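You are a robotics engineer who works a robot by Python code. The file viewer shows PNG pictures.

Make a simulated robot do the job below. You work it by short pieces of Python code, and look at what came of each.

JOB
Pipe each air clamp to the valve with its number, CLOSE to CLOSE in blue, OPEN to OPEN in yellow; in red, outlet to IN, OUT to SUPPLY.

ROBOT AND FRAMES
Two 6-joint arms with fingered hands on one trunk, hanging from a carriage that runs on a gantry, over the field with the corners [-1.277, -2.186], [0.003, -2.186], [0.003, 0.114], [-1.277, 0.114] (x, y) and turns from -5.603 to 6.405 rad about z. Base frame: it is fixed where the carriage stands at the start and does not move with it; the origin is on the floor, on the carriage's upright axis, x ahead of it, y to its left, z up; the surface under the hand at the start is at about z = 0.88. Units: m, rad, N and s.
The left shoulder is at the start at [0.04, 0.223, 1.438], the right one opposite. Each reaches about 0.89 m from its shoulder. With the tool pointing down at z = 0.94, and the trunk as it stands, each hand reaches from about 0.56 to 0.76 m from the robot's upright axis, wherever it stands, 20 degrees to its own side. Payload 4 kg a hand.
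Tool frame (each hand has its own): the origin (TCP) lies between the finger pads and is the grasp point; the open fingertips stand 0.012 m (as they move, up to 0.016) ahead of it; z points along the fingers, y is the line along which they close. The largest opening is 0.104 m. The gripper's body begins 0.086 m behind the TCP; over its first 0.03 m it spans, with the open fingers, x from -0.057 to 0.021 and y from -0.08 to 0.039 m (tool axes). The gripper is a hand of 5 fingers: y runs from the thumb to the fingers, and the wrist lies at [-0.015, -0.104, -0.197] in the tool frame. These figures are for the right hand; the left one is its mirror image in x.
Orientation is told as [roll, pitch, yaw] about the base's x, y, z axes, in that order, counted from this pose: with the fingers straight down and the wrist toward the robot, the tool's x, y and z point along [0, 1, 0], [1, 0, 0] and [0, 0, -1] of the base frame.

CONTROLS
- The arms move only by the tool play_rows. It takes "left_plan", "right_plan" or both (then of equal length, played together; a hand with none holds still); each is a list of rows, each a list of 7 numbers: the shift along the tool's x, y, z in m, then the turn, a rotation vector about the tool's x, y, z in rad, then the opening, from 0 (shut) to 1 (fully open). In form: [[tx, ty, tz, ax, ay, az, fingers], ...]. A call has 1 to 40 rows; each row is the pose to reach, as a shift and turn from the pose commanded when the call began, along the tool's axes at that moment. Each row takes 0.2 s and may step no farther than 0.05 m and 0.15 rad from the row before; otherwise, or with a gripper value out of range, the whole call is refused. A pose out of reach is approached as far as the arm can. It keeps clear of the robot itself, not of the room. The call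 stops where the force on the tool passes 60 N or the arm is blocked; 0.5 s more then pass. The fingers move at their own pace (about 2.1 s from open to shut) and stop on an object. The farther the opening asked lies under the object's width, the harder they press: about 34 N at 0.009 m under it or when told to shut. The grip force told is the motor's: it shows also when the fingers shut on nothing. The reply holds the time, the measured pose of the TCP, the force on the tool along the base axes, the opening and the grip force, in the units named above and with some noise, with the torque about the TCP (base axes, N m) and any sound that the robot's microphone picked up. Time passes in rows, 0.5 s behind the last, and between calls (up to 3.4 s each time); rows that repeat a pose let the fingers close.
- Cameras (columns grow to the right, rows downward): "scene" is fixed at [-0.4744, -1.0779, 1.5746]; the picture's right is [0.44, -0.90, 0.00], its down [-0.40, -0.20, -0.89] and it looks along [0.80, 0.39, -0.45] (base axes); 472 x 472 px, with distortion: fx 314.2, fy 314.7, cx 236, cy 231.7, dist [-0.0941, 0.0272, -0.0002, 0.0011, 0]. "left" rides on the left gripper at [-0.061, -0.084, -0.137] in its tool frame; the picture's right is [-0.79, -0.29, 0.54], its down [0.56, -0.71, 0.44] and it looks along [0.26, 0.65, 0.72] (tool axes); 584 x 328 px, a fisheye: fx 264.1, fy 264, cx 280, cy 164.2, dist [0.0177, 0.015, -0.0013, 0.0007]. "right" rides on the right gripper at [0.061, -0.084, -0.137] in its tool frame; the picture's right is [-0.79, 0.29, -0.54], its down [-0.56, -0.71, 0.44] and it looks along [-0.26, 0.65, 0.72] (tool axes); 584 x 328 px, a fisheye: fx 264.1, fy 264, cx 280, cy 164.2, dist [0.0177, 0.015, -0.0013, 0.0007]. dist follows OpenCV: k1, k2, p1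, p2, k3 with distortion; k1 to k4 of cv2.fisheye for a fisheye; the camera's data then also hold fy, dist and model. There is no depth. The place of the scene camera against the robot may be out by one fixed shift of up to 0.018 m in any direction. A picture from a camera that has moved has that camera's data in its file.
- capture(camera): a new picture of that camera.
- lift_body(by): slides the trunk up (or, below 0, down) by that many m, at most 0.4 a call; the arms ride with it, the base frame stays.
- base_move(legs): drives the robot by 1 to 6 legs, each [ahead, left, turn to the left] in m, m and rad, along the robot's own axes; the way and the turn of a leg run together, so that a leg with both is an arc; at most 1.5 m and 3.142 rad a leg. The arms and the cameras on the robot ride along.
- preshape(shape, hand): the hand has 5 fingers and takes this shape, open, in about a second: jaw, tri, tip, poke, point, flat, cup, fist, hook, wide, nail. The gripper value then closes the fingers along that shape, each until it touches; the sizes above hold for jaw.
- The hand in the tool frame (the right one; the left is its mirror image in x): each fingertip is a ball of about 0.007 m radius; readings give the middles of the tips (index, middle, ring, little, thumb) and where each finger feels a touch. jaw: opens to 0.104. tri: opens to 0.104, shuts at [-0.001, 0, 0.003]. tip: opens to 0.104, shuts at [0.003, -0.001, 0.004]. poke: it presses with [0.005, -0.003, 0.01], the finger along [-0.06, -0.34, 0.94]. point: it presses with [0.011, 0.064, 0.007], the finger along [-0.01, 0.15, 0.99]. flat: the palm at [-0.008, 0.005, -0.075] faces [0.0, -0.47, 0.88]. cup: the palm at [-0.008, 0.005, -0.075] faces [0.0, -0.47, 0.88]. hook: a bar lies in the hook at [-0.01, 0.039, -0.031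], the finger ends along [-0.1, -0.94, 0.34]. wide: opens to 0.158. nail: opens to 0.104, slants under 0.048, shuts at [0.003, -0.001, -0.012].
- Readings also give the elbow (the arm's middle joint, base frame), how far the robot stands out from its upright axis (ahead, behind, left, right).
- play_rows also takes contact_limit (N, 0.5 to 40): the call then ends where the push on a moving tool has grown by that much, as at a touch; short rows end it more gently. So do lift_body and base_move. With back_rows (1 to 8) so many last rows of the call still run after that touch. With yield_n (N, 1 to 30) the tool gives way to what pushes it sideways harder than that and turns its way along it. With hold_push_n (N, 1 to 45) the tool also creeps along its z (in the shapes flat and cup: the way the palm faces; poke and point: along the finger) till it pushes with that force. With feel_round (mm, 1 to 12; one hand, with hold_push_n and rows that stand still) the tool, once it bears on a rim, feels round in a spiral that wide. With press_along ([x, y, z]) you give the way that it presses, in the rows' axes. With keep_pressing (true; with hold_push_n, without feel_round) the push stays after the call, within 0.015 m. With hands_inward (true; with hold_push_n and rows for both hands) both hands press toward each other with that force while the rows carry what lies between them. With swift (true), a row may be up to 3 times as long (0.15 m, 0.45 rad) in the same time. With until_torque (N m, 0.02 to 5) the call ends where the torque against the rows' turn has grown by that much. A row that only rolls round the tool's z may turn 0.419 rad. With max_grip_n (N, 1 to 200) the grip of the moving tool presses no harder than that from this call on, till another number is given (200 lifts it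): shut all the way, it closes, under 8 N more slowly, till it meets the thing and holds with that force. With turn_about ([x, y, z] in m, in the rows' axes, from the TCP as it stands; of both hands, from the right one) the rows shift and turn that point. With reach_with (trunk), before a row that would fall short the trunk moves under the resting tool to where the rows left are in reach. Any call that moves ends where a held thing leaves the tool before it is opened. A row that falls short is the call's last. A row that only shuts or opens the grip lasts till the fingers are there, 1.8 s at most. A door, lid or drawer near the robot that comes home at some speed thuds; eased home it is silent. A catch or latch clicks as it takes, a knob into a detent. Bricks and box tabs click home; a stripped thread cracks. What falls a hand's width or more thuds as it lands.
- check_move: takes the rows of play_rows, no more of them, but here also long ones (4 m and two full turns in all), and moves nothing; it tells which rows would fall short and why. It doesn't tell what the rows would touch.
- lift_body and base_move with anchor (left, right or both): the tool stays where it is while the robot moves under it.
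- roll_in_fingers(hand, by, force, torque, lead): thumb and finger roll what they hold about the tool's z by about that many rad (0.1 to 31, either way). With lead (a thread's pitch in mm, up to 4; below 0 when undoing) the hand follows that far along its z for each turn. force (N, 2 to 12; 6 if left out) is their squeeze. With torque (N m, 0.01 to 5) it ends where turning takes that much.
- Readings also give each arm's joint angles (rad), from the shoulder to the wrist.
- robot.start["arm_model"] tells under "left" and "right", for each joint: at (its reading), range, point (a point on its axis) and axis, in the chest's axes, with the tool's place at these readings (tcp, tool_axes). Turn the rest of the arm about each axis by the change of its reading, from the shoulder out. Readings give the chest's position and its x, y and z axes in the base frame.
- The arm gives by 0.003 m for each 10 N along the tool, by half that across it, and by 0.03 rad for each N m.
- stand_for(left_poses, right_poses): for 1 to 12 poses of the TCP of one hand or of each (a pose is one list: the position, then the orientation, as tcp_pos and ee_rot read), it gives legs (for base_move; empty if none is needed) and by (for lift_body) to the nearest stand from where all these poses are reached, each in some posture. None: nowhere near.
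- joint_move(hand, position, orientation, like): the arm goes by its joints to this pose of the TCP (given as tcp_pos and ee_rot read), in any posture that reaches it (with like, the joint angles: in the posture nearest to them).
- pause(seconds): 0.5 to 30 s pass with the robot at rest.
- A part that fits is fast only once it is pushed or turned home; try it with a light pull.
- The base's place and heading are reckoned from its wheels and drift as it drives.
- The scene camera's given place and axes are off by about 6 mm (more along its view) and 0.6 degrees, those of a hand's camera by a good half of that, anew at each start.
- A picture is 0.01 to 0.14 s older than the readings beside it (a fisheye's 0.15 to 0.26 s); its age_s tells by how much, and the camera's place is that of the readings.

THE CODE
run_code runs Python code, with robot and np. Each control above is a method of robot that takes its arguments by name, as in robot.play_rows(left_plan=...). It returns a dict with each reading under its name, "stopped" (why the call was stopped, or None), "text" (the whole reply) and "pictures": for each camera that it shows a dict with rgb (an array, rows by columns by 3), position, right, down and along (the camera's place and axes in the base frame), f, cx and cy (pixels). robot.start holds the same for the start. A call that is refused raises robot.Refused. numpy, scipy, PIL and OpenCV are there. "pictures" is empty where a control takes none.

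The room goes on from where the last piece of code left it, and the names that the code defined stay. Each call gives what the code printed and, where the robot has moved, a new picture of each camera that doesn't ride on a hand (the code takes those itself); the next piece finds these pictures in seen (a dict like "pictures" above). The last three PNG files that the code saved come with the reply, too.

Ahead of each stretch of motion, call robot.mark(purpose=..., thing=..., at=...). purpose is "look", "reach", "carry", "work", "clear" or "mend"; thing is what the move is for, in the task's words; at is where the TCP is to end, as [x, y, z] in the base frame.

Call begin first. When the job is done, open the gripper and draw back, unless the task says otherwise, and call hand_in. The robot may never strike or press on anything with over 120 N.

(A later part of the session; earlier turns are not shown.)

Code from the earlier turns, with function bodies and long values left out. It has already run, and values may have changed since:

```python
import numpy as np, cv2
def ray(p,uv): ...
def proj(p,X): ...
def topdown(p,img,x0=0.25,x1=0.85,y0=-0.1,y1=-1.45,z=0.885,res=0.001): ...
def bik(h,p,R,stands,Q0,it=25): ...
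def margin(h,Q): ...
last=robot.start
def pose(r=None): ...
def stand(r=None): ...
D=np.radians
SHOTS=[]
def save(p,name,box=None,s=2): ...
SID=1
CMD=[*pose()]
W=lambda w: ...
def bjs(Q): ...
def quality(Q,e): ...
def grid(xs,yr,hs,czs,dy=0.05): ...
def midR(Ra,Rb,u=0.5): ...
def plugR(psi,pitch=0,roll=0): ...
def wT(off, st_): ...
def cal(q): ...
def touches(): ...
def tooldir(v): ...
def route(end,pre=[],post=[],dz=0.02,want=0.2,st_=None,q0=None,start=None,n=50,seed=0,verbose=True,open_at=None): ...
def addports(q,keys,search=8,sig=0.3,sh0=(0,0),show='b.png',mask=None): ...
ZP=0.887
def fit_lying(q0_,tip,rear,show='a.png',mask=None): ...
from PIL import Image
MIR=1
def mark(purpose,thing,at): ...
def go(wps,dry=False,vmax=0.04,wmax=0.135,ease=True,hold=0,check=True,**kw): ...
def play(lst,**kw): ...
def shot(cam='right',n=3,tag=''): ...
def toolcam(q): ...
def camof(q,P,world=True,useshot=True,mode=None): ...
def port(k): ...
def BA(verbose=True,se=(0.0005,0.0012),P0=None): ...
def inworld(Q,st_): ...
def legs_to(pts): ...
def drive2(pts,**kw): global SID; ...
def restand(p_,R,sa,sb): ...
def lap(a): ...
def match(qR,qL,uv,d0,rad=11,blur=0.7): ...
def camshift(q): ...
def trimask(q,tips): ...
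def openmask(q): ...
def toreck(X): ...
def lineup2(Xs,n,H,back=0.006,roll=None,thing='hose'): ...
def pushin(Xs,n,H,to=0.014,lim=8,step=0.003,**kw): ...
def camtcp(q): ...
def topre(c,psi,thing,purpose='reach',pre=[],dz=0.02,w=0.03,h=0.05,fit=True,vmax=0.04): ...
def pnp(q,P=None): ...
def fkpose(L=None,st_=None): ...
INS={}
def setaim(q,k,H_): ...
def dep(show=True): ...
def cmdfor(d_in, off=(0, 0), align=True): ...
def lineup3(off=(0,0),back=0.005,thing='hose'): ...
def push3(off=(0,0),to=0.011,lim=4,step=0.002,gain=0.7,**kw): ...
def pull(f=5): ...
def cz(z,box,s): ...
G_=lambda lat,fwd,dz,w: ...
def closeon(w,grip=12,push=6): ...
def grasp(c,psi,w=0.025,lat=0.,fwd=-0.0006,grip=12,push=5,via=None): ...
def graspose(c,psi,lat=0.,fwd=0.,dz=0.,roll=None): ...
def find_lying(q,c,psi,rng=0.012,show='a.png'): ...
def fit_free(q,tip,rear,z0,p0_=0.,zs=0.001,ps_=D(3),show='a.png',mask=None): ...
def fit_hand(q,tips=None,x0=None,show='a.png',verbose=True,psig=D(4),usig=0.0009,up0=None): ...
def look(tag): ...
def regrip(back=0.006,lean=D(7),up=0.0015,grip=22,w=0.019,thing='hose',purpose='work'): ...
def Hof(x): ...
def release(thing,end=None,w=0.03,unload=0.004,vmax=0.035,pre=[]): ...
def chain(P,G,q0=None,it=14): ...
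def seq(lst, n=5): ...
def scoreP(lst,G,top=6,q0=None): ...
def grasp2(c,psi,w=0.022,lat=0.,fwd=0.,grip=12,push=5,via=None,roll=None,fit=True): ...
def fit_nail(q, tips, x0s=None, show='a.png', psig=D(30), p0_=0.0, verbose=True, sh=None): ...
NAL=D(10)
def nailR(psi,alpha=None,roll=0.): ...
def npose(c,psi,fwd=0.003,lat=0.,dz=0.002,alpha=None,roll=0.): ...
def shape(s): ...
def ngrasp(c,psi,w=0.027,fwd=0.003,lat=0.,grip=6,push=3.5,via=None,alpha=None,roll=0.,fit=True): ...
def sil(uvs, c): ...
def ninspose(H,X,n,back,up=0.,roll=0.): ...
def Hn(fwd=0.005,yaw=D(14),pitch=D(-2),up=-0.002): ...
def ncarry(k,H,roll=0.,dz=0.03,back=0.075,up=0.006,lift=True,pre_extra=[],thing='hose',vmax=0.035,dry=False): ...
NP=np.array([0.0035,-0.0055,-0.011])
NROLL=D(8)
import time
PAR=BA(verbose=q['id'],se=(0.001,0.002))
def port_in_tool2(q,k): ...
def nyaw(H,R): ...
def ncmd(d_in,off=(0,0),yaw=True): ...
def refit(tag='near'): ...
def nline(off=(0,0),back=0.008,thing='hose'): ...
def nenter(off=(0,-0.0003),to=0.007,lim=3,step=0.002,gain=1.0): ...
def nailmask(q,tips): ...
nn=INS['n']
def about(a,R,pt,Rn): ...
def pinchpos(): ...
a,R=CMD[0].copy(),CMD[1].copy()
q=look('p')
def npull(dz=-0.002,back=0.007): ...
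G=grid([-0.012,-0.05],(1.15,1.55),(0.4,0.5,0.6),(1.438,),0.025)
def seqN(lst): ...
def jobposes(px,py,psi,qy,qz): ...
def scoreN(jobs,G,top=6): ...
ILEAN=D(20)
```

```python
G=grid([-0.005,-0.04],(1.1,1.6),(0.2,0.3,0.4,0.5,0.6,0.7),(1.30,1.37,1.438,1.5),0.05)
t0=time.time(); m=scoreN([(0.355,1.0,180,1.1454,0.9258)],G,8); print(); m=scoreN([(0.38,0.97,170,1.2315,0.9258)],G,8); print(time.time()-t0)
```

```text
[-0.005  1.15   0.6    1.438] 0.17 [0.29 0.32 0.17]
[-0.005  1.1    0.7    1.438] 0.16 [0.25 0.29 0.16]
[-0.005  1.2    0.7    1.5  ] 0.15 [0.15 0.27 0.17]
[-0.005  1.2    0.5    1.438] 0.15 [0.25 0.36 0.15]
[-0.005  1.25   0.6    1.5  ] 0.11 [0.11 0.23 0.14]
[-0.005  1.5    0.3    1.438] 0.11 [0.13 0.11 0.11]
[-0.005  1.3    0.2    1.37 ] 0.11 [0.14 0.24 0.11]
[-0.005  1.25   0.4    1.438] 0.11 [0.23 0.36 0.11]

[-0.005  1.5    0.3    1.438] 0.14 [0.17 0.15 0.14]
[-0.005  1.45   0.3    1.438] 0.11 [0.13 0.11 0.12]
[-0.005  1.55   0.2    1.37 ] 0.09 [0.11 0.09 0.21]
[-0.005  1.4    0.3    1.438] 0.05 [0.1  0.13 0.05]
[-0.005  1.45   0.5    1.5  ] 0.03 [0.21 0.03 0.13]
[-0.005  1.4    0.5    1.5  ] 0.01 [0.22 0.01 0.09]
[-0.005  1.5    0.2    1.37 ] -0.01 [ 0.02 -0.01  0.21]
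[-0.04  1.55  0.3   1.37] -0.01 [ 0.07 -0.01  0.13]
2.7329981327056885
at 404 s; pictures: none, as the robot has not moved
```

```python
ILEAN=D(18)
def jobposes(px,py,psi,qy,qz):
    Wt=np.array([-0.015,-0.104,-0.197])-NP; Ra=nailR(D(psi),NAL,0); Rb=nailR(0,ILEAN,NROLL); out=[(px,py,0.887,psi,10,0),(px,py,0.94,psi,10,0)]
    wa=np.array([px,py,0.94])+Ra@Wt; wb=np.array([0.635,qy,qz])+Rb@Wt
    for u in np.linspace(0,1,11)[1:]:
        ln=np.degrees(NAL+(ILEAN-NAL)*u); ro=np.degrees(NROLL*u); R=nailR(D(psi*(1-u)),D(ln),D(ro)); p_=wa+(wb-wa)*u-R@Wt; p_[2]+=0.03*np.sin(np.pi*u); p_[0]=min(p_[0],0.635); out.append((*p_,psi*(1-u),ln,ro))
    out.append((0.697,qy,qz,-4,np.degrees(ILEAN),np.degrees(NROLL))); return [(np.array(v[:3])-nailR(D(v[3]),D(v[4]),D(v[5]))@NP,nailR(D(v[3]),D(v[4]),D(v[5]))) for v in out]
G=grid([-0.005],(1.35,1.56),(0.25,0.3,0.35,0.4,0.45,0.5),(1.41,1.438,1.47),0.025)
m=scoreN([(0.355,1.0,175,1.1454,0.9258),(0.38,0.97,170,1.2315,0.9258)],G,8)
e=(np.array([0.56,1.04,0.99]),nailR(D(35),D(14),0),W(0.03))
q=release('red hose in OUT',e,unload=0.006)
```

```text
[-0.005  1.525  0.3    1.438] 0.1 [0.14 0.1  0.11 0.12 0.17 0.16]
[-0.005  1.5    0.3    1.438] 0.08 [0.11 0.08 0.14 0.17 0.15 0.16]
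[-0.005  1.55   0.25   1.41 ] 0.08 [0.1  0.08 0.12 0.08 0.15 0.18]
[-0.005  1.475  0.35   1.47 ] 0.08 [0.19 0.15 0.08 0.22 0.2  0.08]
[-0.005  1.45   0.35   1.47 ] 0.06 [0.18 0.15 0.09 0.22 0.2  0.06]
[-0.005  1.475  0.25   1.438] 0.06 [0.16 0.18 0.07 0.21 0.23 0.06]
[-0.005  1.475  0.3    1.438] 0.05 [0.08 0.05 0.15 0.16 0.13 0.15]
[-0.005  1.5    0.4    1.47 ] 0.04 [0.18 0.04 0.14 0.11 0.1  0.17]
rows 11 max err 0.0000 min margin 0.23 max dq 0.23 end q [-0.1   0.34  1.89 -0.28 -1.71  1.82]
L t 406.8 stop None | tcp [0.5579 1.0406 0.9899] rpy [0.234, 0.068, -1.231] F [-0.6, -0.2, -0.1] T [0.01, 0.04, 0.02] w 0.0315 g 0.0
at 407 s; pictures: scene, r2.png
```

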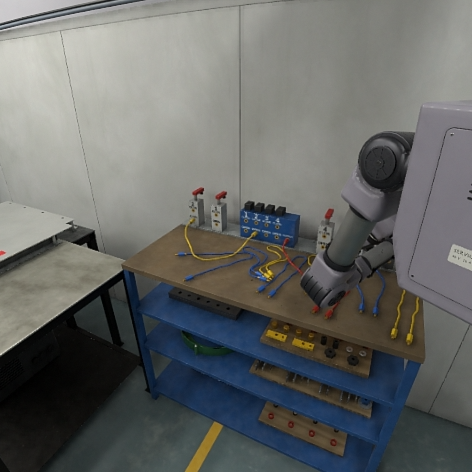

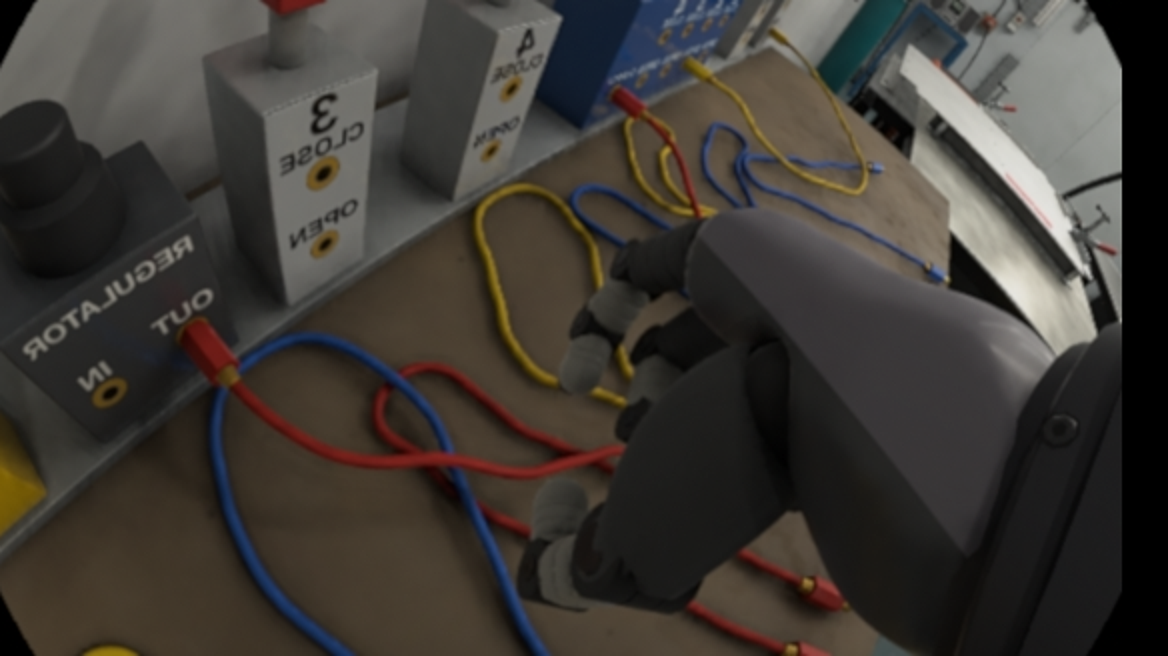

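```python
print([ (np.round(j['range'],2)) for j in robot.start['arm_model']['right']['joints']] if 'joints' in robot.start['arm_model']['right'] else robot.start['arm_model']['right'].keys())
for g in (stand(),np.array([-0.005,1.2,0.5,1.438]),np.array([-0.005,1.5,0.3,1.438])):
    P=jobposes(0.355,1.0,175,1.1454,0.9258); Q=np.array([[0.2,0.5,1.3,0.3,-1.2,0.5]]); print(g)
    for i in range(len(P)-1,-1,-1):
        Q,e=bik('right',*P[i],g[None],Q,40)
        if i%2==0 or i==1: print('  ',i,np.round(Q[0],2),np.round(e,4),np.round(margin('right',Q),2),np.round((bjs(Q)-0.02)*8,2))
```

```text
dict_keys(['at', 'range', 'point', 'axis', 'slides', 'tcp', 'tool_axes'])
[-0.0044  1.2629  0.499   1.4394]
   12 [ 0.62  0.12  0.76 -0.37 -1.54  2.49] [0.] [0.26] [0.39]
   10 [ 0.26  0.14  1.34 -0.37 -1.6   2.1 ] [0.] [0.41] [0.83]
   8 [ 0.05  0.27  1.64 -0.18 -1.43  1.55] [0.] [0.58] [0.81]
   6 [-0.2   0.48  1.88  0.14 -1.21  1.09] [0.] [0.63] [0.66]
   4 [-0.52  0.78  2.03  0.5  -0.84  0.68] [0.] [0.48] [0.45]
   2 [-0.98  1.22  2.08  0.79 -0.28  0.25] [0.] [0.17] [0.03]
   1 [-1.15  1.38  1.89 -0.12  0.18  0.93] [0.0598] [0.] [-0.13]
   0 [-0.85  1.03  1.95  1.43 -0.51 -0.78] [0.] [0.3] [0.21]
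[-0.005  1.2    0.5    1.438]
   12 [ 0.74  0.03  0.56 -0.44 -1.49  2.59] [0.] [0.16] [0.23]
   10 [ 0.35  0.01  1.24 -0.49 -1.59  2.13] [0.] [0.41] [0.8]
   8 [ 0.14  0.11  1.57 -0.34 -1.44  1.52] [0.] [0.51] [0.85]
   6 [-0.07  0.25  1.84 -0.03 -1.3   0.98] [0.] [0.65] [0.74]
   4 [-0.34  0.49  2.05  0.38 -1.09  0.52] [0.] [0.46] [0.57]
   2 [-0.68  0.84  2.16  0.82 -0.76  0.  ] [0.] [0.35] [0.39]
   1 [-0.87  1.05  2.18  1.06 -0.55 -0.33] [0.] [0.28] [0.25]
   0 [-0.7   0.77  2.02  1.11 -0.76 -0.61] [0.] [0.45] [0.42]
[-0.005  1.5    0.3    1.438]
   12 [ 0.71  0.29  0.52 -0.28 -1.26  2.22] [0.] [0.14] [0.17]
   10 [ 0.28  0.41  1.22 -0.09 -1.38  1.87] [0.] [0.48] [0.71]
   8 [ 0.07  0.6   1.45  0.21 -1.17  1.34] [0.] [0.6] [0.73]
   6 [-0.2   0.87  1.6   0.66 -0.87  0.81] [0.] [0.67] [0.5]
   4 [-0.53  1.21  1.65  1.39 -0.52 -0.  ] [0.] [0.62] [0.21]
   2 [-0.73  1.42  1.46  2.39 -0.67 -1.34] [0.] [0.42] [0.08]
   1 [-0.77  1.4   1.36  2.44 -0.89 -1.72] [0.] [0.39] [0.11]
   0 [-0.47  1.11  1.22  2.02 -1.06 -1.62] [0.] [0.49] [0.28]
at 407 s; pictures: none, as the robot has not moved
```

```python
for ln,ro in ((10,0),(4,0),(4,10),(0,10),(0,20),(10,15),(10,25)):
    P,I=seqN([(0.55,1.04,1.0,35,14,0),(0.47,1.03,0.98,100,ln,ro),(0.37,1.0,0.935,178,ln,ro),(0.355,1.0,0.887,178,min(ln,10),0)]); m,Q=chain(P,stand()[None]); print(ln,ro,np.round(m[:,0],2))
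qc=cal(q); Image.fromarray(topdown(qc,q['rgb'],x0=0.28,x1=0.72,y0=1.25,y1=0.6,z=0.886,res=0.0006)).save('t.png')
```

```text
10 0 [ 0.3   0.47  0.41  0.33  0.19 -0.04 -0.11 -0.24 -0.43 -0.71]
4 0 [ 0.3   0.44  0.43  0.37  0.28  0.08 -0.11 -0.18 -0.34 -0.63]
4 10 [ 0.3   0.42  0.4   0.32  0.25  0.14  0.02 -0.04 -0.04  0.17]
0 10 [ 0.3   0.4   0.42  0.35  0.3   0.2   0.08 -0.01 -0.03  0.15]
0 20 [0.3  0.38 0.38 0.32 0.31 0.26 0.21 0.17 0.16 0.15]
10 15 [0.3  0.43 0.36 0.26 0.18 0.09 0.02 0.03 0.09 0.23]
10 25 [0.3  0.42 0.32 0.25 0.23 0.21 0.2  0.21 0.23 0.23]
at 407 s; pictures: t.png
```

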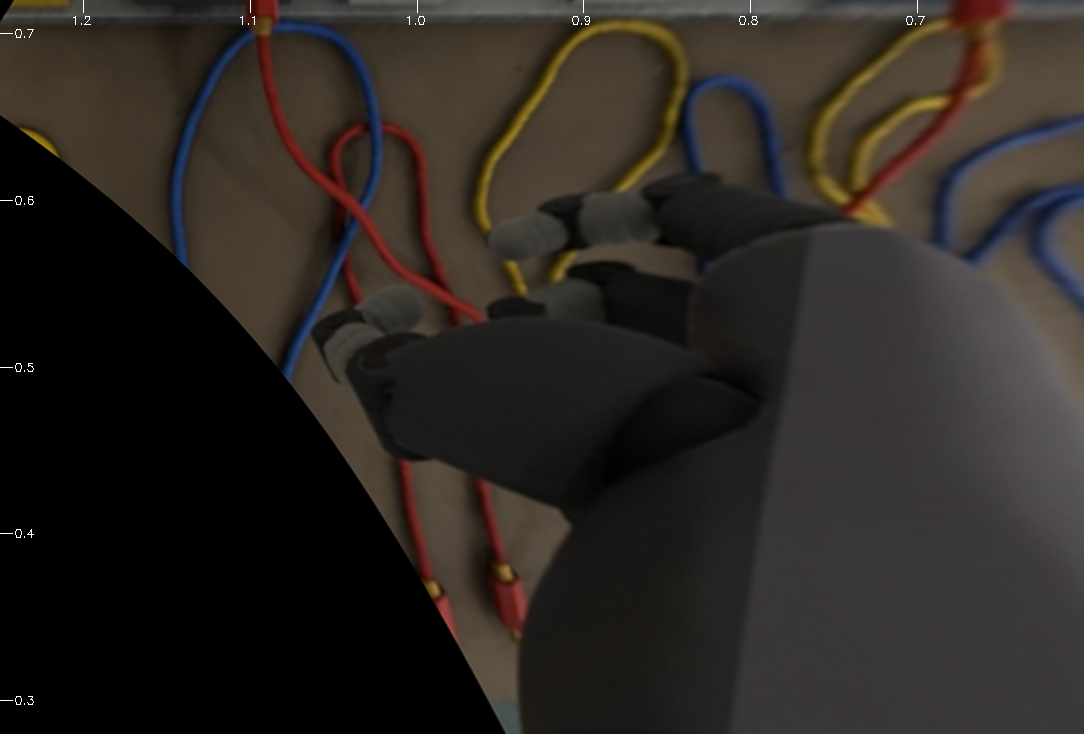

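```python
def openmask(q):
    m=np.ones((328,584),np.float32)
    cv2.fillPoly(m,[np.round(np.array([(350,100),(305,122),(282,160),(275,192),(285,203),(303,200),(308,222),(297,244),(283,236),(266,241),(260,262),(254,300),(275,328),(584,328),(584,100),(370,95)])+camshift(q)).astype(np.int32)],0); return m
def nfoot(q0_,c,psi,w=0.027,fwd=0.005,lat=0.,name='b.png',z=0.8845):
    q=cal(q0_); res=0.0002; f_=np.arange(0.05,-0.09,-res); l_=np.arange(-0.05,0.05,res); Fg,Lg=np.meshgrid(f_,l_); B=plugR(psi)
    X=np.c_[Fg.ravel(),Lg.ravel(),0*Fg.ravel()]@B.T+[c[0],c[1],z]; uv=proj(q,X).reshape(*Fg.shape,2).astype(np.float32); o=cv2.remap(q['rgb'],uv[...,0],uv[...,1],cv2.INTER_CUBIC)
    px=lambda f,l:(int(round((0.05-f)/res)),int(round((l+0.05)/res)))
    for f,l in ((-0.0015,-w/2-0.0115),(0.003,w/2+0.003)): cv2.circle(o,px(f-fwd,lat+l),int(0.007/res),(0,255,0),1)
    cv2.rectangle(o,px(0.0141,-0.0075),px(-0.0141,0.0075),(255,255,255),1); Image.fromarray(o).save(name)
NPIN=np.array([0.0035,-0.0042,-0.011])
def npre(c,psi,h=0.045,back=0.016,fwd=0.005):
    g,Rg=npose(c,psi,fwd); return g+[-back*np.cos(psi),-back*np.sin(psi),h],Rg
def ntopre(c,psi,thing,purpose='reach',pre=[],dz=0.02,w=0.03,h=0.045,fit=True,vmax=0.04,rng=0.016):
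    pg,Rg=npre(c,psi,h); wps=route((pg,Rg,W(w)),pre=pre,dz=dz)
    mark(purpose,thing,npose(c,psi)[0]); go(wps,hold=2,wmax=0.14,vmax=vmax)
    q=look('pre'); save(q,'r2.png')
    if not fit: return q
    c,psi=find_lying(q,c,psi,rng=rng); nfoot(q,c,psi); return q,c,psi
c=np.array([0.35,0.987,ZP]); mark('reach','second red hose, right plug',c); drive2([(-0.005,1.195,0.5)])
q,c,psi=ntopre(c,D(187),'second red hose, right plug',dz=0.0)
```

```text
L t 408.0 stop None | tcp [0.5586 0.974  0.9903] rpy [0.234, 0.07, -1.23] F [-0.8, -0.1, 0.4] T [-0.01, 0.01, -0.0] w 0.0315 g 0.1
stand [-0.0062  1.1937  0.502   1.4387]
route [-0.01  0.01 -0.05 -0.01  0.   -0.11] q min 0.22 len 0.20 rows 22 clear 0.141
rows 21 max err 0.0000 min margin 0.26 max dq 0.24 end q [-0.73  1.04  2.09  1.33 -0.74 -0.7 ]
L t 412.8 stop None | tcp [0.3717 0.9938 0.9222] rpy [0.165, 0.043, 1.417] F [-0.4, -0.0, 0.5] T [0.01, 0.02, 0.02] w 0.0315 g 0.1
    right_mean force : [-0.16, 0.06, -0.15]
lying [0.3528 0.9936] dz -0.1 psi,pitch,roll [192.5  -0.1  30.6] rms 2.4
at 413 s; pictures: scene, r2.png, a.png, b.png
```

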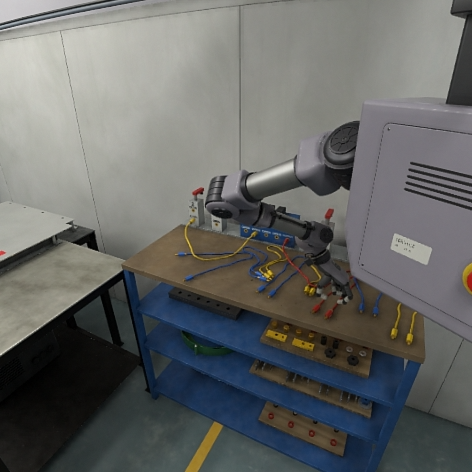

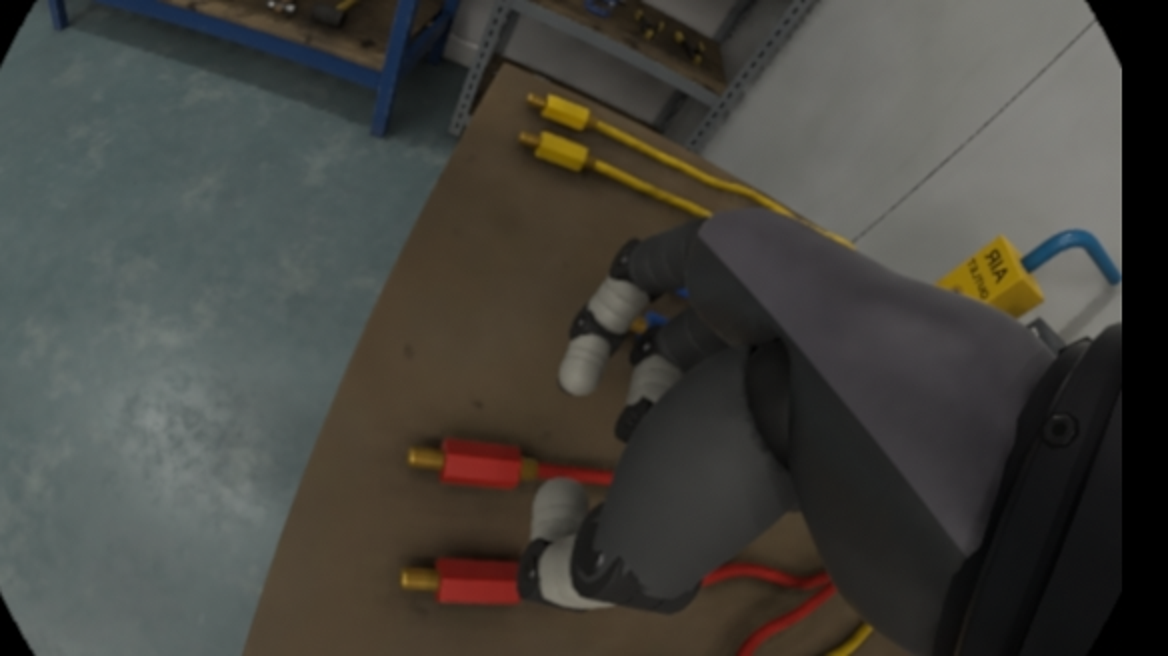

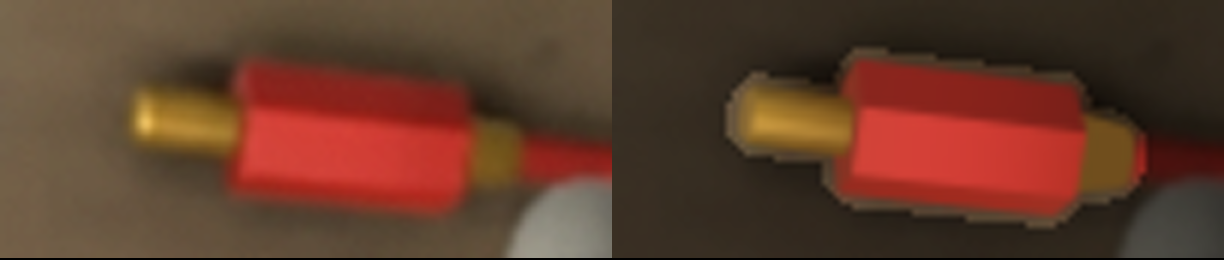

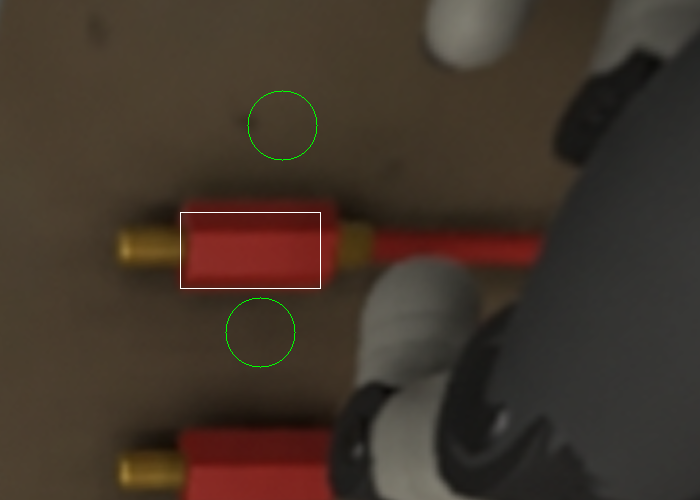

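```python
tc=toolcam(q)
def onx(uv,x): r=ray(tc,np.array(uv)/2); return tc['position']+r*(x-tc['position'][0])/r[0]
print('thumb tip',onx((560,505),0.001),'IP',onx((560,572),0.0),'idx tip',onx((580,375),0.008),'DIP',onx((590,322),0.009),'PIP',onx((632,262),0.010),'mid PIP/DIP',onx((650,345),-0.01),onx((638,420),-0.01))
c2,ps2=fit_lying(q,(403/2,579/2),(525/2,582/2),show=None)
def handballs(w=0.027):
    o=(w-0.0315)/2; L=[]
    def seg(a,b,ra,rb):
        for u in np.linspace(0,1,6): L.append((*(np.array(a)+(np.array(b)-a)*u),ra+(rb-ra)*u))
    seg([0.001,-0.0244-o,-0.0128],[0,-0.049-o*0.8,-0.025],0.0073,0.0095); seg([0,-0.049-o*0.8,-0.025],[0,-0.043,-0.053],0.0095,0.013); seg([0,-0.043,-0.053],[0,-0.025,-0.071],0.014,0.02)
    seg([0.008,0.0221+o,-0.0112],onx0['DIP']+[0,o*0.8,0],0.007,0.008); seg(onx0['DIP']+[0,o*0.8,0],onx0['PIP'],0.008,0.009)
    seg(onx0['mD'],onx0['mP'],0.008,0.009); return np.array(L)
onx0=dict(DIP=onx((590,322),0.009),PIP=onx((632,262),0.010),mP=onx((650,345),-0.01),mD=onx((638,420),-0.01))
def plugballs(c,psi):
    d=plugR(psi)[:,0]; return np.array([(*(np.r_[c[:2],0.8874]+d*s),r) for s,r in [(s,0.0082) for s in np.linspace(-0.010,0.010,7)]+[(s,0.0036) for s in (0.018,0.022,0.025)]+[(-0.018,0.0047),(-0.024,0.003)]])
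def gapto(p_,R,balls,w=0.027):
    Hb=handballs(w); Pw=Hb[:,:3]@R.T+p_; return (np.linalg.norm(Pw[:,None]-balls[None,:,:3],axis=2)-Hb[:,3:]-balls[None,:,3]).min()
def npose2(c,psi,fwd=0.005,lat=0.,dz=0.,alpha=None,roll=0.,yaw=0.):
    R=nailR(psi+yaw,alpha,roll); return np.r_[c[:2],ZP+dz]+plugR(psi)@[-fwd,lat,0]-R@NPIN,R
for yw in (0,-10,-15,-20,-25,-30):
    print(yw,[np.round(gapto(*npose2(c,psi,f,dz=-0.002,yaw=D(yw)),plugballs(c2,ps2))*1000,1) for f in (0.002,0.005)])
```

```text
thumb tip [ 0.001  -0.0233 -0.0132] IP [ 0.     -0.0445 -0.023 ] idx tip [ 0.008   0.0215 -0.0118] DIP [ 0.009   0.0486 -0.0071] PIP [ 0.01    0.0663 -0.0273] mid PIP/DIP [-0.01    0.0435 -0.0206] [-0.01    0.0094 -0.0243]
lying [0.3618 0.9501] dz -0.1 psi,pitch,roll [192.4  -0.   33.7] rms 3.5
0 [np.float64(-4.8), np.float64(-4.8)]
-10 [np.float64(-4.3), np.float64(-4.3)]
-15 [np.float64(-3.3), np.float64(-3.8)]
-20 [np.float64(-1.4), np.float64(-2.5)]
-25 [np.float64(0.9), np.float64(-0.5)]
-30 [np.float64(3.5), np.float64(2.1)]
at 413 s; pictures: none, as the robot has not moved
```

```python
onx0['DIP']=np.array([0.012,0.041,-0.020]); onx0['PIP']=np.array([0.015,0.05,-0.042])
def ngrasp(c,psi,w=0.028,fwd=0.005,lat=0.,grip=7,push=3.5,via=None,alpha=None,roll=0.,yaw=0.,fit=True):
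    g,Rg=npose2(c,psi,fwd,lat,0.0,alpha,roll,yaw); off=CMD[0]-pose()[0]; off[2]=0; g=g+off*0.5
    go((via or [])+[(g+[0,0,0.016],Rg,W(w+0.001)),(g,Rg,W(w))],vmax=0.02,wmax=0.12)
    a=CMD[0].copy(); R=CMD[1].copy(); touches()
    play([(a,R,W(w))]*3+[(a,R,0.0)]*5,max_grip_n=grip,hold_push_n=push,press_along=tooldir([0,0,-1]))
    if last['right_grip_force']<grip*0.6: play([(CMD[0].copy(),CMD[1].copy(),0.0)]*3)
    touches(); q=look('shut'); save(q,'r2.png'); return q,(fit_nail(q,q['tips'],p0_=-(NAL if alpha is None else alpha)) if fit else None)
q,H=ngrasp(c,psi,w=0.029,fwd=0.004,yaw=D(-27))
```

```text
rows 6 max err 0.0000 min margin 0.34 max dq 0.14 end q [-0.74  0.75  2.03  0.98 -0.67 -0.41]
L t 414.4 stop None | tcp [0.3589 0.9947 0.8762] rpy [0.168, 0.048, 1.046] F [-0.8, -0.1, -0.3] T [-0.01, -0.01, -0.02] w 0.0297 g 0.0
tips tool [ 0.0086  0.0195 -0.012   0.0004 -0.022  -0.0131] world [0.3634 1.0154 0.8885 0.3498 0.9753 0.8902]
L t 416.9 stop None | tcp [0.3612 0.997  0.873 ] rpy [0.168, 0.046, 1.046] F [-0.5, 1.0, 3.7] T [0.01, -0.01, -0.01] w 0.0123 g 7.3
    right_mean force : [-0.2, 0.5, 2.41]
tips tool [ 0.008   0.0095 -0.0128  0.0005 -0.0146 -0.0137] world [0.3613 1.0086 0.8865 0.3558 0.984  0.8872]
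  touch 0 [0.0035, 0.0089, -0.0104] rel [-0.0045 -0.0006  0.0024] world [0.3644 1.006  0.8834]
  touch 4 [0.0023, -0.0098, -0.0115] rel [0.0018 0.0048 0.0022] world [0.3563 0.9892 0.8852]
in pinch fwd,lat,up [ 3.  -0.8  0.5] yaw,pitch,roll [ 26.8 -14.5  20.5] sd [0.3 0.5] rms 3.9 tip [ 30.8 -15.1  -6.1]
at 417 s; pictures: scene, r2.png, a.png
```

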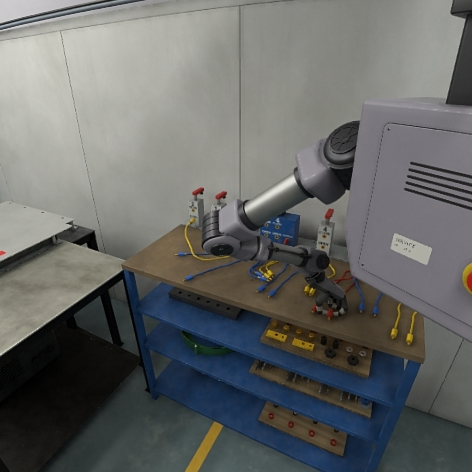

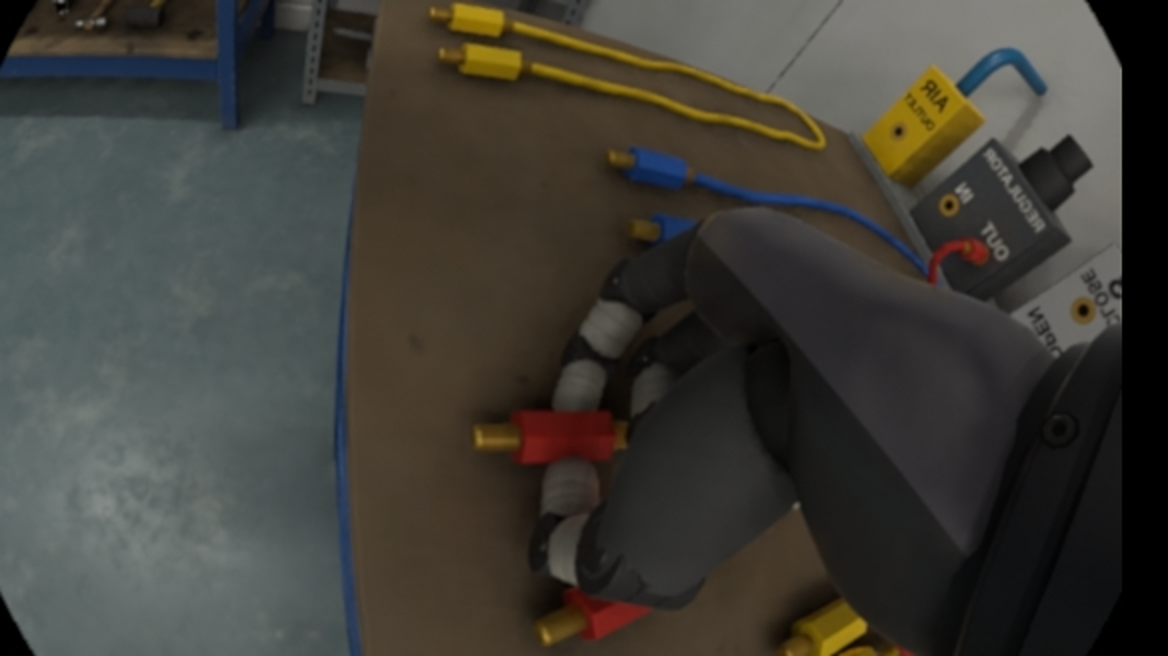

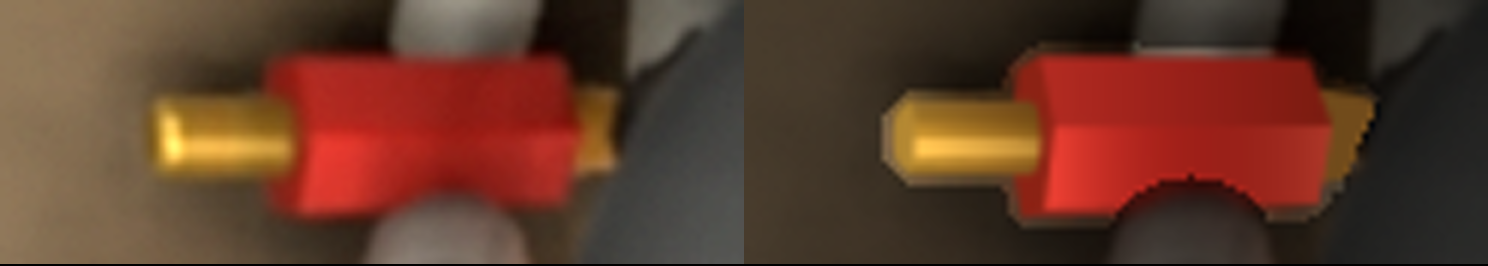

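```python
qs=shot('scene',24); SHOTS.pop(); qcs=camof(qs,PAR); a,R=pose()
sidk='s%d'%max(s for s in range(SID+1) if 's%d'%s in PAR)
def toworld(X):
    s=max(s for s in range(SID+1) if 's%d'%s in PAR); Rw,t=wT(PAR['s%d'%s]*[1,MIR,MIR],stand()); return (np.atleast_2d(X)@Rw.T+t)*[1,MIR,1]
u0=proj(qcs,toworld(a+R@NP)[0]); box=(int(u0[0])-28,int(u0[1])-30,int(u0[0])+28,int(u0[1])+12); S=20
im=np.clip(cz(qs,box,S).astype(float)*1.7,0,255).astype(np.uint8); im2=im.copy()
for b in handballs(0.012):
    Xw=toworld(a+R@b[:3])[0]; u=proj(qcs,Xw); cv2.circle(im2,(int((u[0]-box[0]+.5)*S),int((u[1]-box[1]+.5)*S)),int(b[3]*314/((Xw-qcs['position'])@qcs['along'])*S),(0,255,0),1)
Image.fromarray(np.vstack([im,im2])).save('s.png'); save(q,'a.png',(240,110,360,320),6)
```

```text
at 417 s; pictures: s.png, a.png
```

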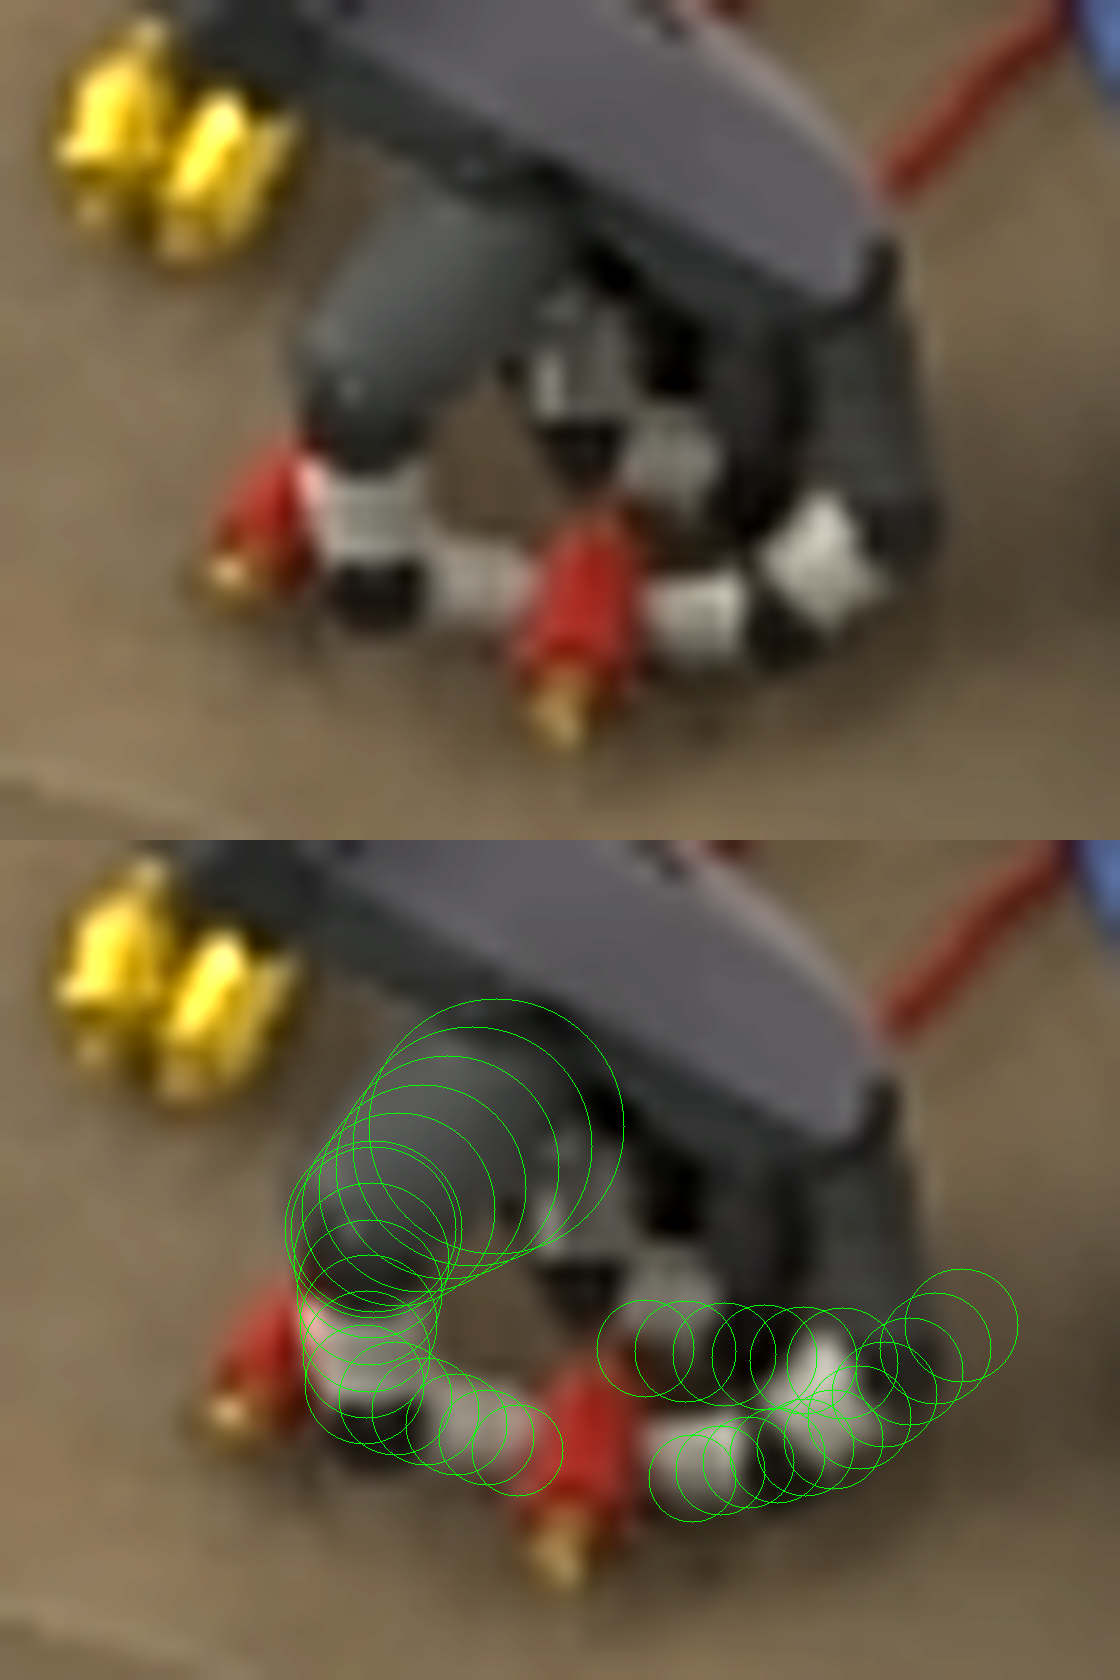

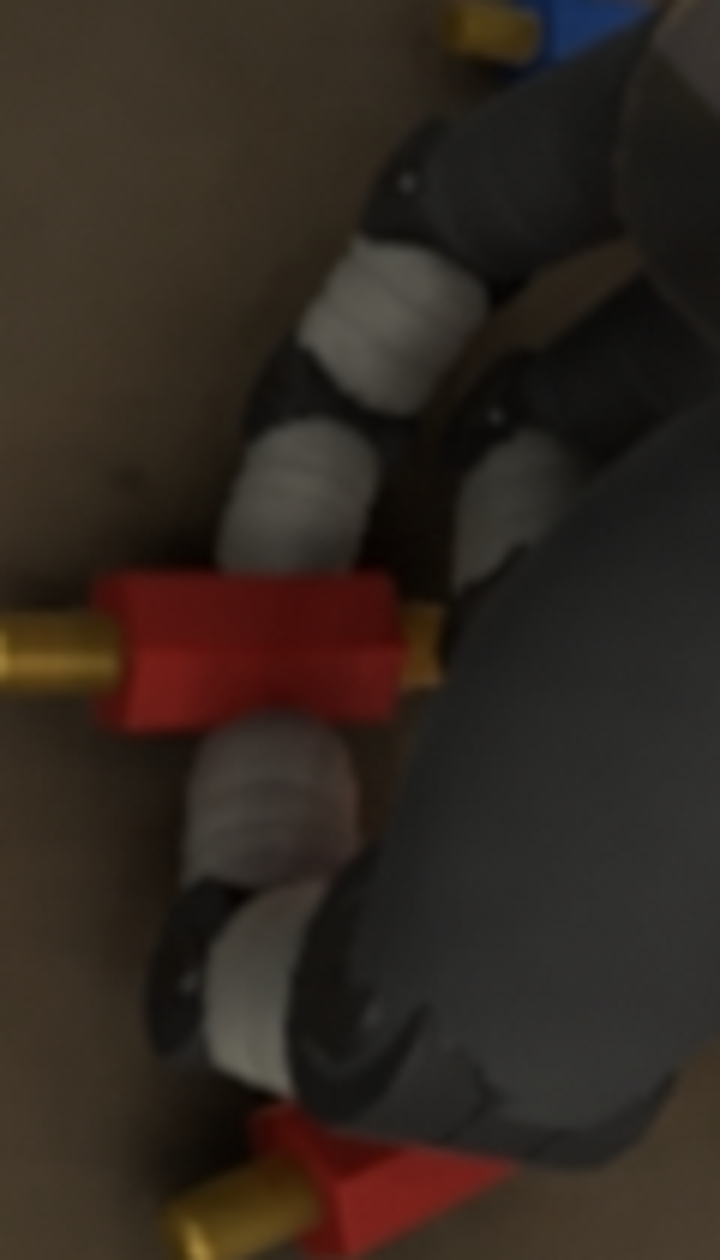

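```python
tc=toolcam(q); s_=max(s for s in range(SID+1) if 's%d'%s in PAR); Rw,t_=wT(PAR['s%d'%s_]*[1,MIR,MIR],stand()); mv=np.array([1,MIR,1.])
def scene_in_tool(uv):
    o=R.T@(Rw.T@(qcs['position']*mv-t_)-a); d=R.T@(Rw.T@(ray(qcs,uv)*mv)); return o,d/np.linalg.norm(d)
cs=lambda u:np.array(u)/S-0.5+box[:2]; dsh=proj(qcs,toworld(a+R@H['c'])[0])-cs((582,590)); print('shift',dsh)
def tri2(uh,us):
    o1=tc['position']; d1=ray(tc,np.array(uh)/6-0.5+[240,110]); d1=d1/np.linalg.norm(d1); o2,d2=scene_in_tool(cs(us)+dsh)
    t=np.linalg.lstsq(np.c_[d1,-d2],o2-o1,rcond=None)[0]; return o1+d1*t[0],np.linalg.norm(o1+d1*t[0]-o2-d2*t[1])
J_={}
for nm_,uh,us in (('IP',(255,970),(375,590)),('MCP',(430,1010),(362,425)),('DIP',(335,410),(775,630)),('PIP',(445,205),(885,545)),('mPIP',(535,435),(745,510)),('mDIP',(500,620),(590,450))):
    J_[nm_],e=tri2(uh,us); print(nm_,np.round(J_[nm_]*1000,1),round(e*1000,1))
print(q['tips'][[0,1,4]]*1000,H['c']*1000)
```

```text
shift [0.8651 1.9466]
IP [ -9.1 -29.3  -3.9] 1.6
MCP [ -9.4 -37.2 -34.1] 0.5
DIP [ 4.1 35.7 -6.6] 5.5
PIP [ 10.3  49.7 -30.1] 9.4
mPIP [-14.6  37.7 -21. ] 8.9
mDIP [ -8.9   4.2 -30.8] 2.9
[[  8.    9.5 -12.8]
 [ -9.9  -3.5 -56.9]
 [  0.5 -14.6 -13.7]] [  7.3199  -3.2039 -12.9653]
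at 417 s; pictures: none, as the robot has not moved
```

```python
s0=stand(); hp=np.array([0.385,1.01,0.94]); res=[]
for y in (1.35,1.375,1.4,1.425,1.45,1.475):
    for h in (0.45,0.5,0.55,0.6,0.65):
        g=np.array([-0.005,y,h,1.438]); p2,_=restand(hp,np.eye(3),s0,g); ps=140+np.degrees(h-s0[2])
        P,I=seqN([(*p2,ps,10,0),(0.53,1.23,0.96,65,14,2),(0.632,1.2315,0.92,-4,18,3),(0.697,1.2315,0.926,-4,18,3)]); m,Q=chain(P,g[None]); res.append((m.min(),g,p2,m[I,0]))
for r in sorted(res,key=lambda r:-r[0])[:6]: print(np.round(r[0],2),r[1],r[2],np.round(r[3],2))
```

```text
0.32 [-0.005  1.475  0.55   1.438] [0.3945 1.3107 0.94  ] [0.33 0.43 0.32 0.35]
0.31 [-0.005  1.475  0.5    1.438] [0.3858 1.2909 0.94  ] [0.33 0.52 0.34 0.31]
0.3 [-0.005  1.45   0.55   1.438] [0.3945 1.2857 0.94  ] [0.33 0.51 0.3  0.34]
0.3 [-0.005  1.45   0.5    1.438] [0.3858 1.2659 0.94  ] [0.33 0.55 0.33 0.3 ]
0.29 [-0.005  1.425  0.55   1.438] [0.3945 1.2607 0.94  ] [0.33 0.53 0.29 0.33]
0.29 [-0.005  1.4    0.55   1.438] [0.3945 1.2357 0.94  ] [0.33 0.54 0.29 0.31]
at 417 s; pictures: none, as the robot has not moved
```

```python
def npic(k,yaw=D(-4),roll=None,back=0.080,dz=-0.006,lean=None):
    X,n=port(k); R=nailR(np.arctan2(n[1],n[0])+yaw,ILEAN if lean is None else lean,NROLL if roll is None else roll); return X-n*back+[0,0,dz]-R@NP,R
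def ncarry(k,roll=None,dz=0.03,lift=True,pre_extra=[],thing='hose',vmax=0.035,dry=False,**kw):
    e=npic(k,roll=roll,**kw); a=CMD[0].copy(); R=CMD[1].copy()
    pre=([(a+[0,0,0.014],R,0.0),(a+[0.003,0,0.045],midR(R,e[1],0.04),0.0)] if lift else [])+pre_extra
    wps=route((*e,0.0),pre=pre,dz=dz)
    if dry: go(wps,vmax=vmax,wmax=0.14,dry=True); return wps
    mark('carry',thing,e[0]); go(wps,vmax=vmax,wmax=0.14,hold=2); touches()
    q=look(k); save(q,'r2.png'); H=fit_nail(q,q['tips'],p0_=D(-5)); print('   world dir',pose()[1]@H['d']); return q,H
a,R=CMD[0].copy(),CMD[1].copy(); mark('carry','second red hose to the air outlet',[0.63,1.23,0.91])
Rl=nailR(D(142)); go([(a+[0,0,0.016],R,0.0),(np.array([0.385,1.01,0.955])-Rl@NP,Rl,0.0)],vmax=0.025,wmax=0.14); touches()
assert last['right_width']>0.004
drive2([(-0.005,1.40,0.55)]); assert last['right_width']>0.004
q,H=ncarry('AIR',roll=D(3),lift=False,dz=0.015,thing='second red hose to the air outlet')
```

```text
rows 6 max err 0.0000 min margin 0.29 max dq 0.28 end q [-0.85  0.81  2.21  0.42 -0.63  0.47]
L t 418.7 stop None | tcp [0.3894 1.0106 0.9426] rpy [0.164, 0.051, 0.63] F [0.4, -0.5, 0.1] T [0.01, 0.02, -0.0] w 0.0111 g 2.5
tips tool [ 0.008   0.0119 -0.0119  0.0002 -0.0163 -0.0127] world [0.396  1.0228 0.955  0.3779 0.9999 0.956 ]
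  touch 0 [0.0047, 0.0063, -0.0132] rel [-0.0033 -0.0056 -0.0013] world [0.3936 1.0167 0.9561]
  touch 4 [0.0037, -0.0102, -0.0119] rel [0.0035 0.0061 0.0008] world [0.3807 1.0063 0.9554]
L t 420.7 stop None | tcp [0.3991 1.2373 0.9436] rpy [0.163, 0.053, 0.678] F [0.1, 0.9, -0.3] T [-0.0, 0.0, -0.03] w 0.01 g 2.8
stand [-0.0104  1.3969  0.553   1.4384]
route [-0.02 -0.   -0.09 -0.03 -0.01 -0.13] q min 0.30 len 0.24 rows 21 clear 0.022
rows 21 max err 0.0000 min margin 0.30 max dq 0.12 end q [ 0.31  0.2   1.18 -0.34 -1.71  2.48]
L t 425.4 stop None | tcp [0.6313 1.2274 0.9079] rpy [0.294, 0.135, -1.901] F [0.1, 0.1, -0.1] T [-0.03, -0.01, 0.04] w 0.01 g 2.8
    right_mean force : [-0.2, -0.1, -0.16]
tips tool [ 0.0068  0.01   -0.0119 -0.0001 -0.0151 -0.0138] world [0.6304 1.2153 0.9198 0.6317 1.2412 0.923 ]
  touch 0 [0.0047, 0.0065, -0.0133] rel [-0.0021 -0.0035 -0.0014] world [0.6292 1.2193 0.921 ]
  touch 4 [0.002, -0.009, -0.0118] rel [0.0021 0.0061 0.002 ] world [0.6322 1.2348 0.9209]
in pinch fwd,lat,up [ 3.1 -1.3  0.1] yaw,pitch,roll [22.4  4.9  8.3] sd [0.3 0.4] rms 2.5 tip [ 31.8 -12.9 -15.5]
   world dir [0.9175 0.0334 0.3963]
at 425 s; pictures: scene, r2.png, a.png
```

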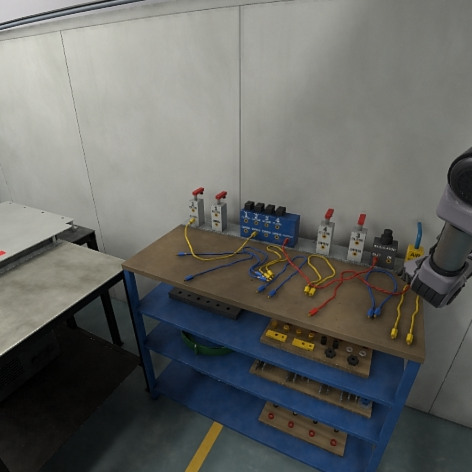

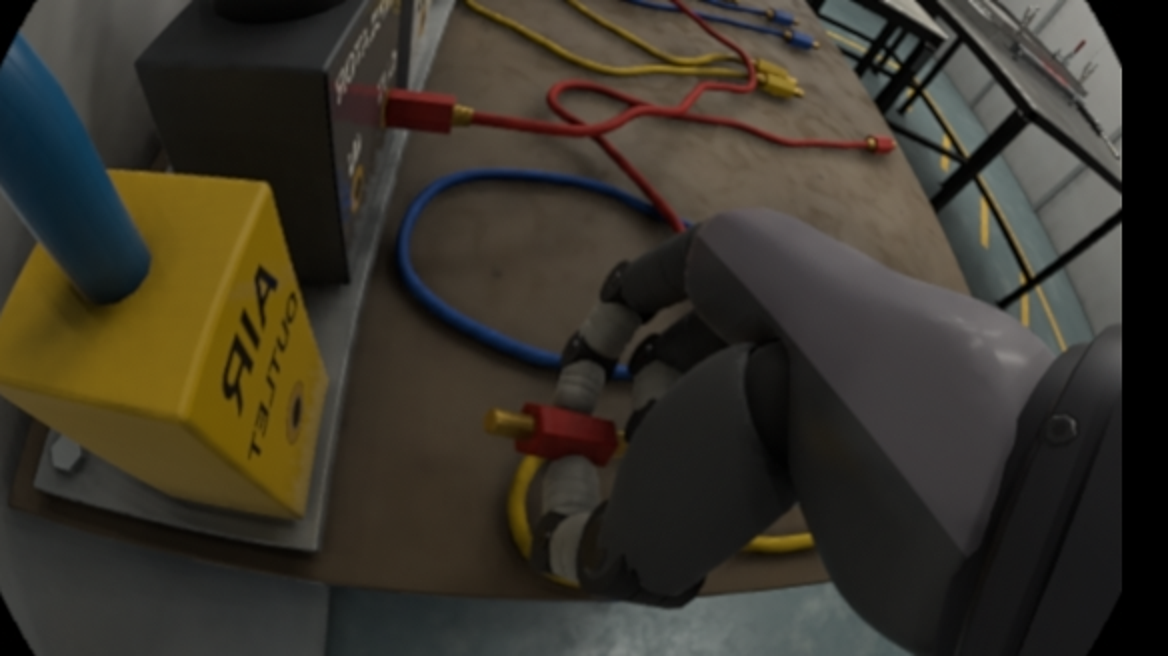

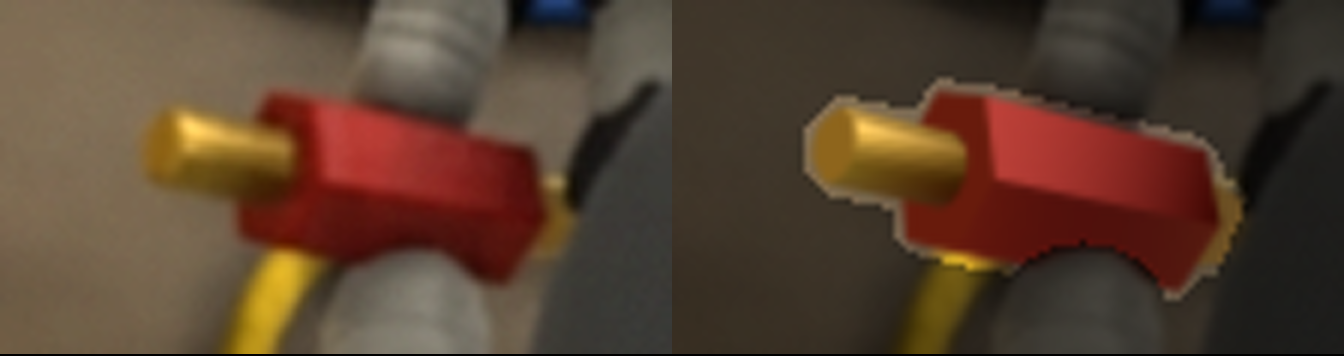

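```python
q=look('AIR'); H=fit_nail(q,q['tips'],p0_=D(-5)); print('   world dir',pose()[1]@H['d'])
F=addports(q,['AIR','IN'],search=10)
```

```text
in pinch fwd,lat,up [ 3.1 -1.2  0.2] yaw,pitch,roll [22.2  4.3  8.4] sd [0.3 0.4] rms 2.5 tip [ 31.8 -12.8 -15.4]
   world dir [0.9215 0.0298 0.3872]
   AIR [148. 206.] shift [ 0.8 -2.1] score 4.9
   IN [172.6  98.9] shift [-5.3  4. ] score 4.9
at 425 s; pictures: a.png, b.png
```

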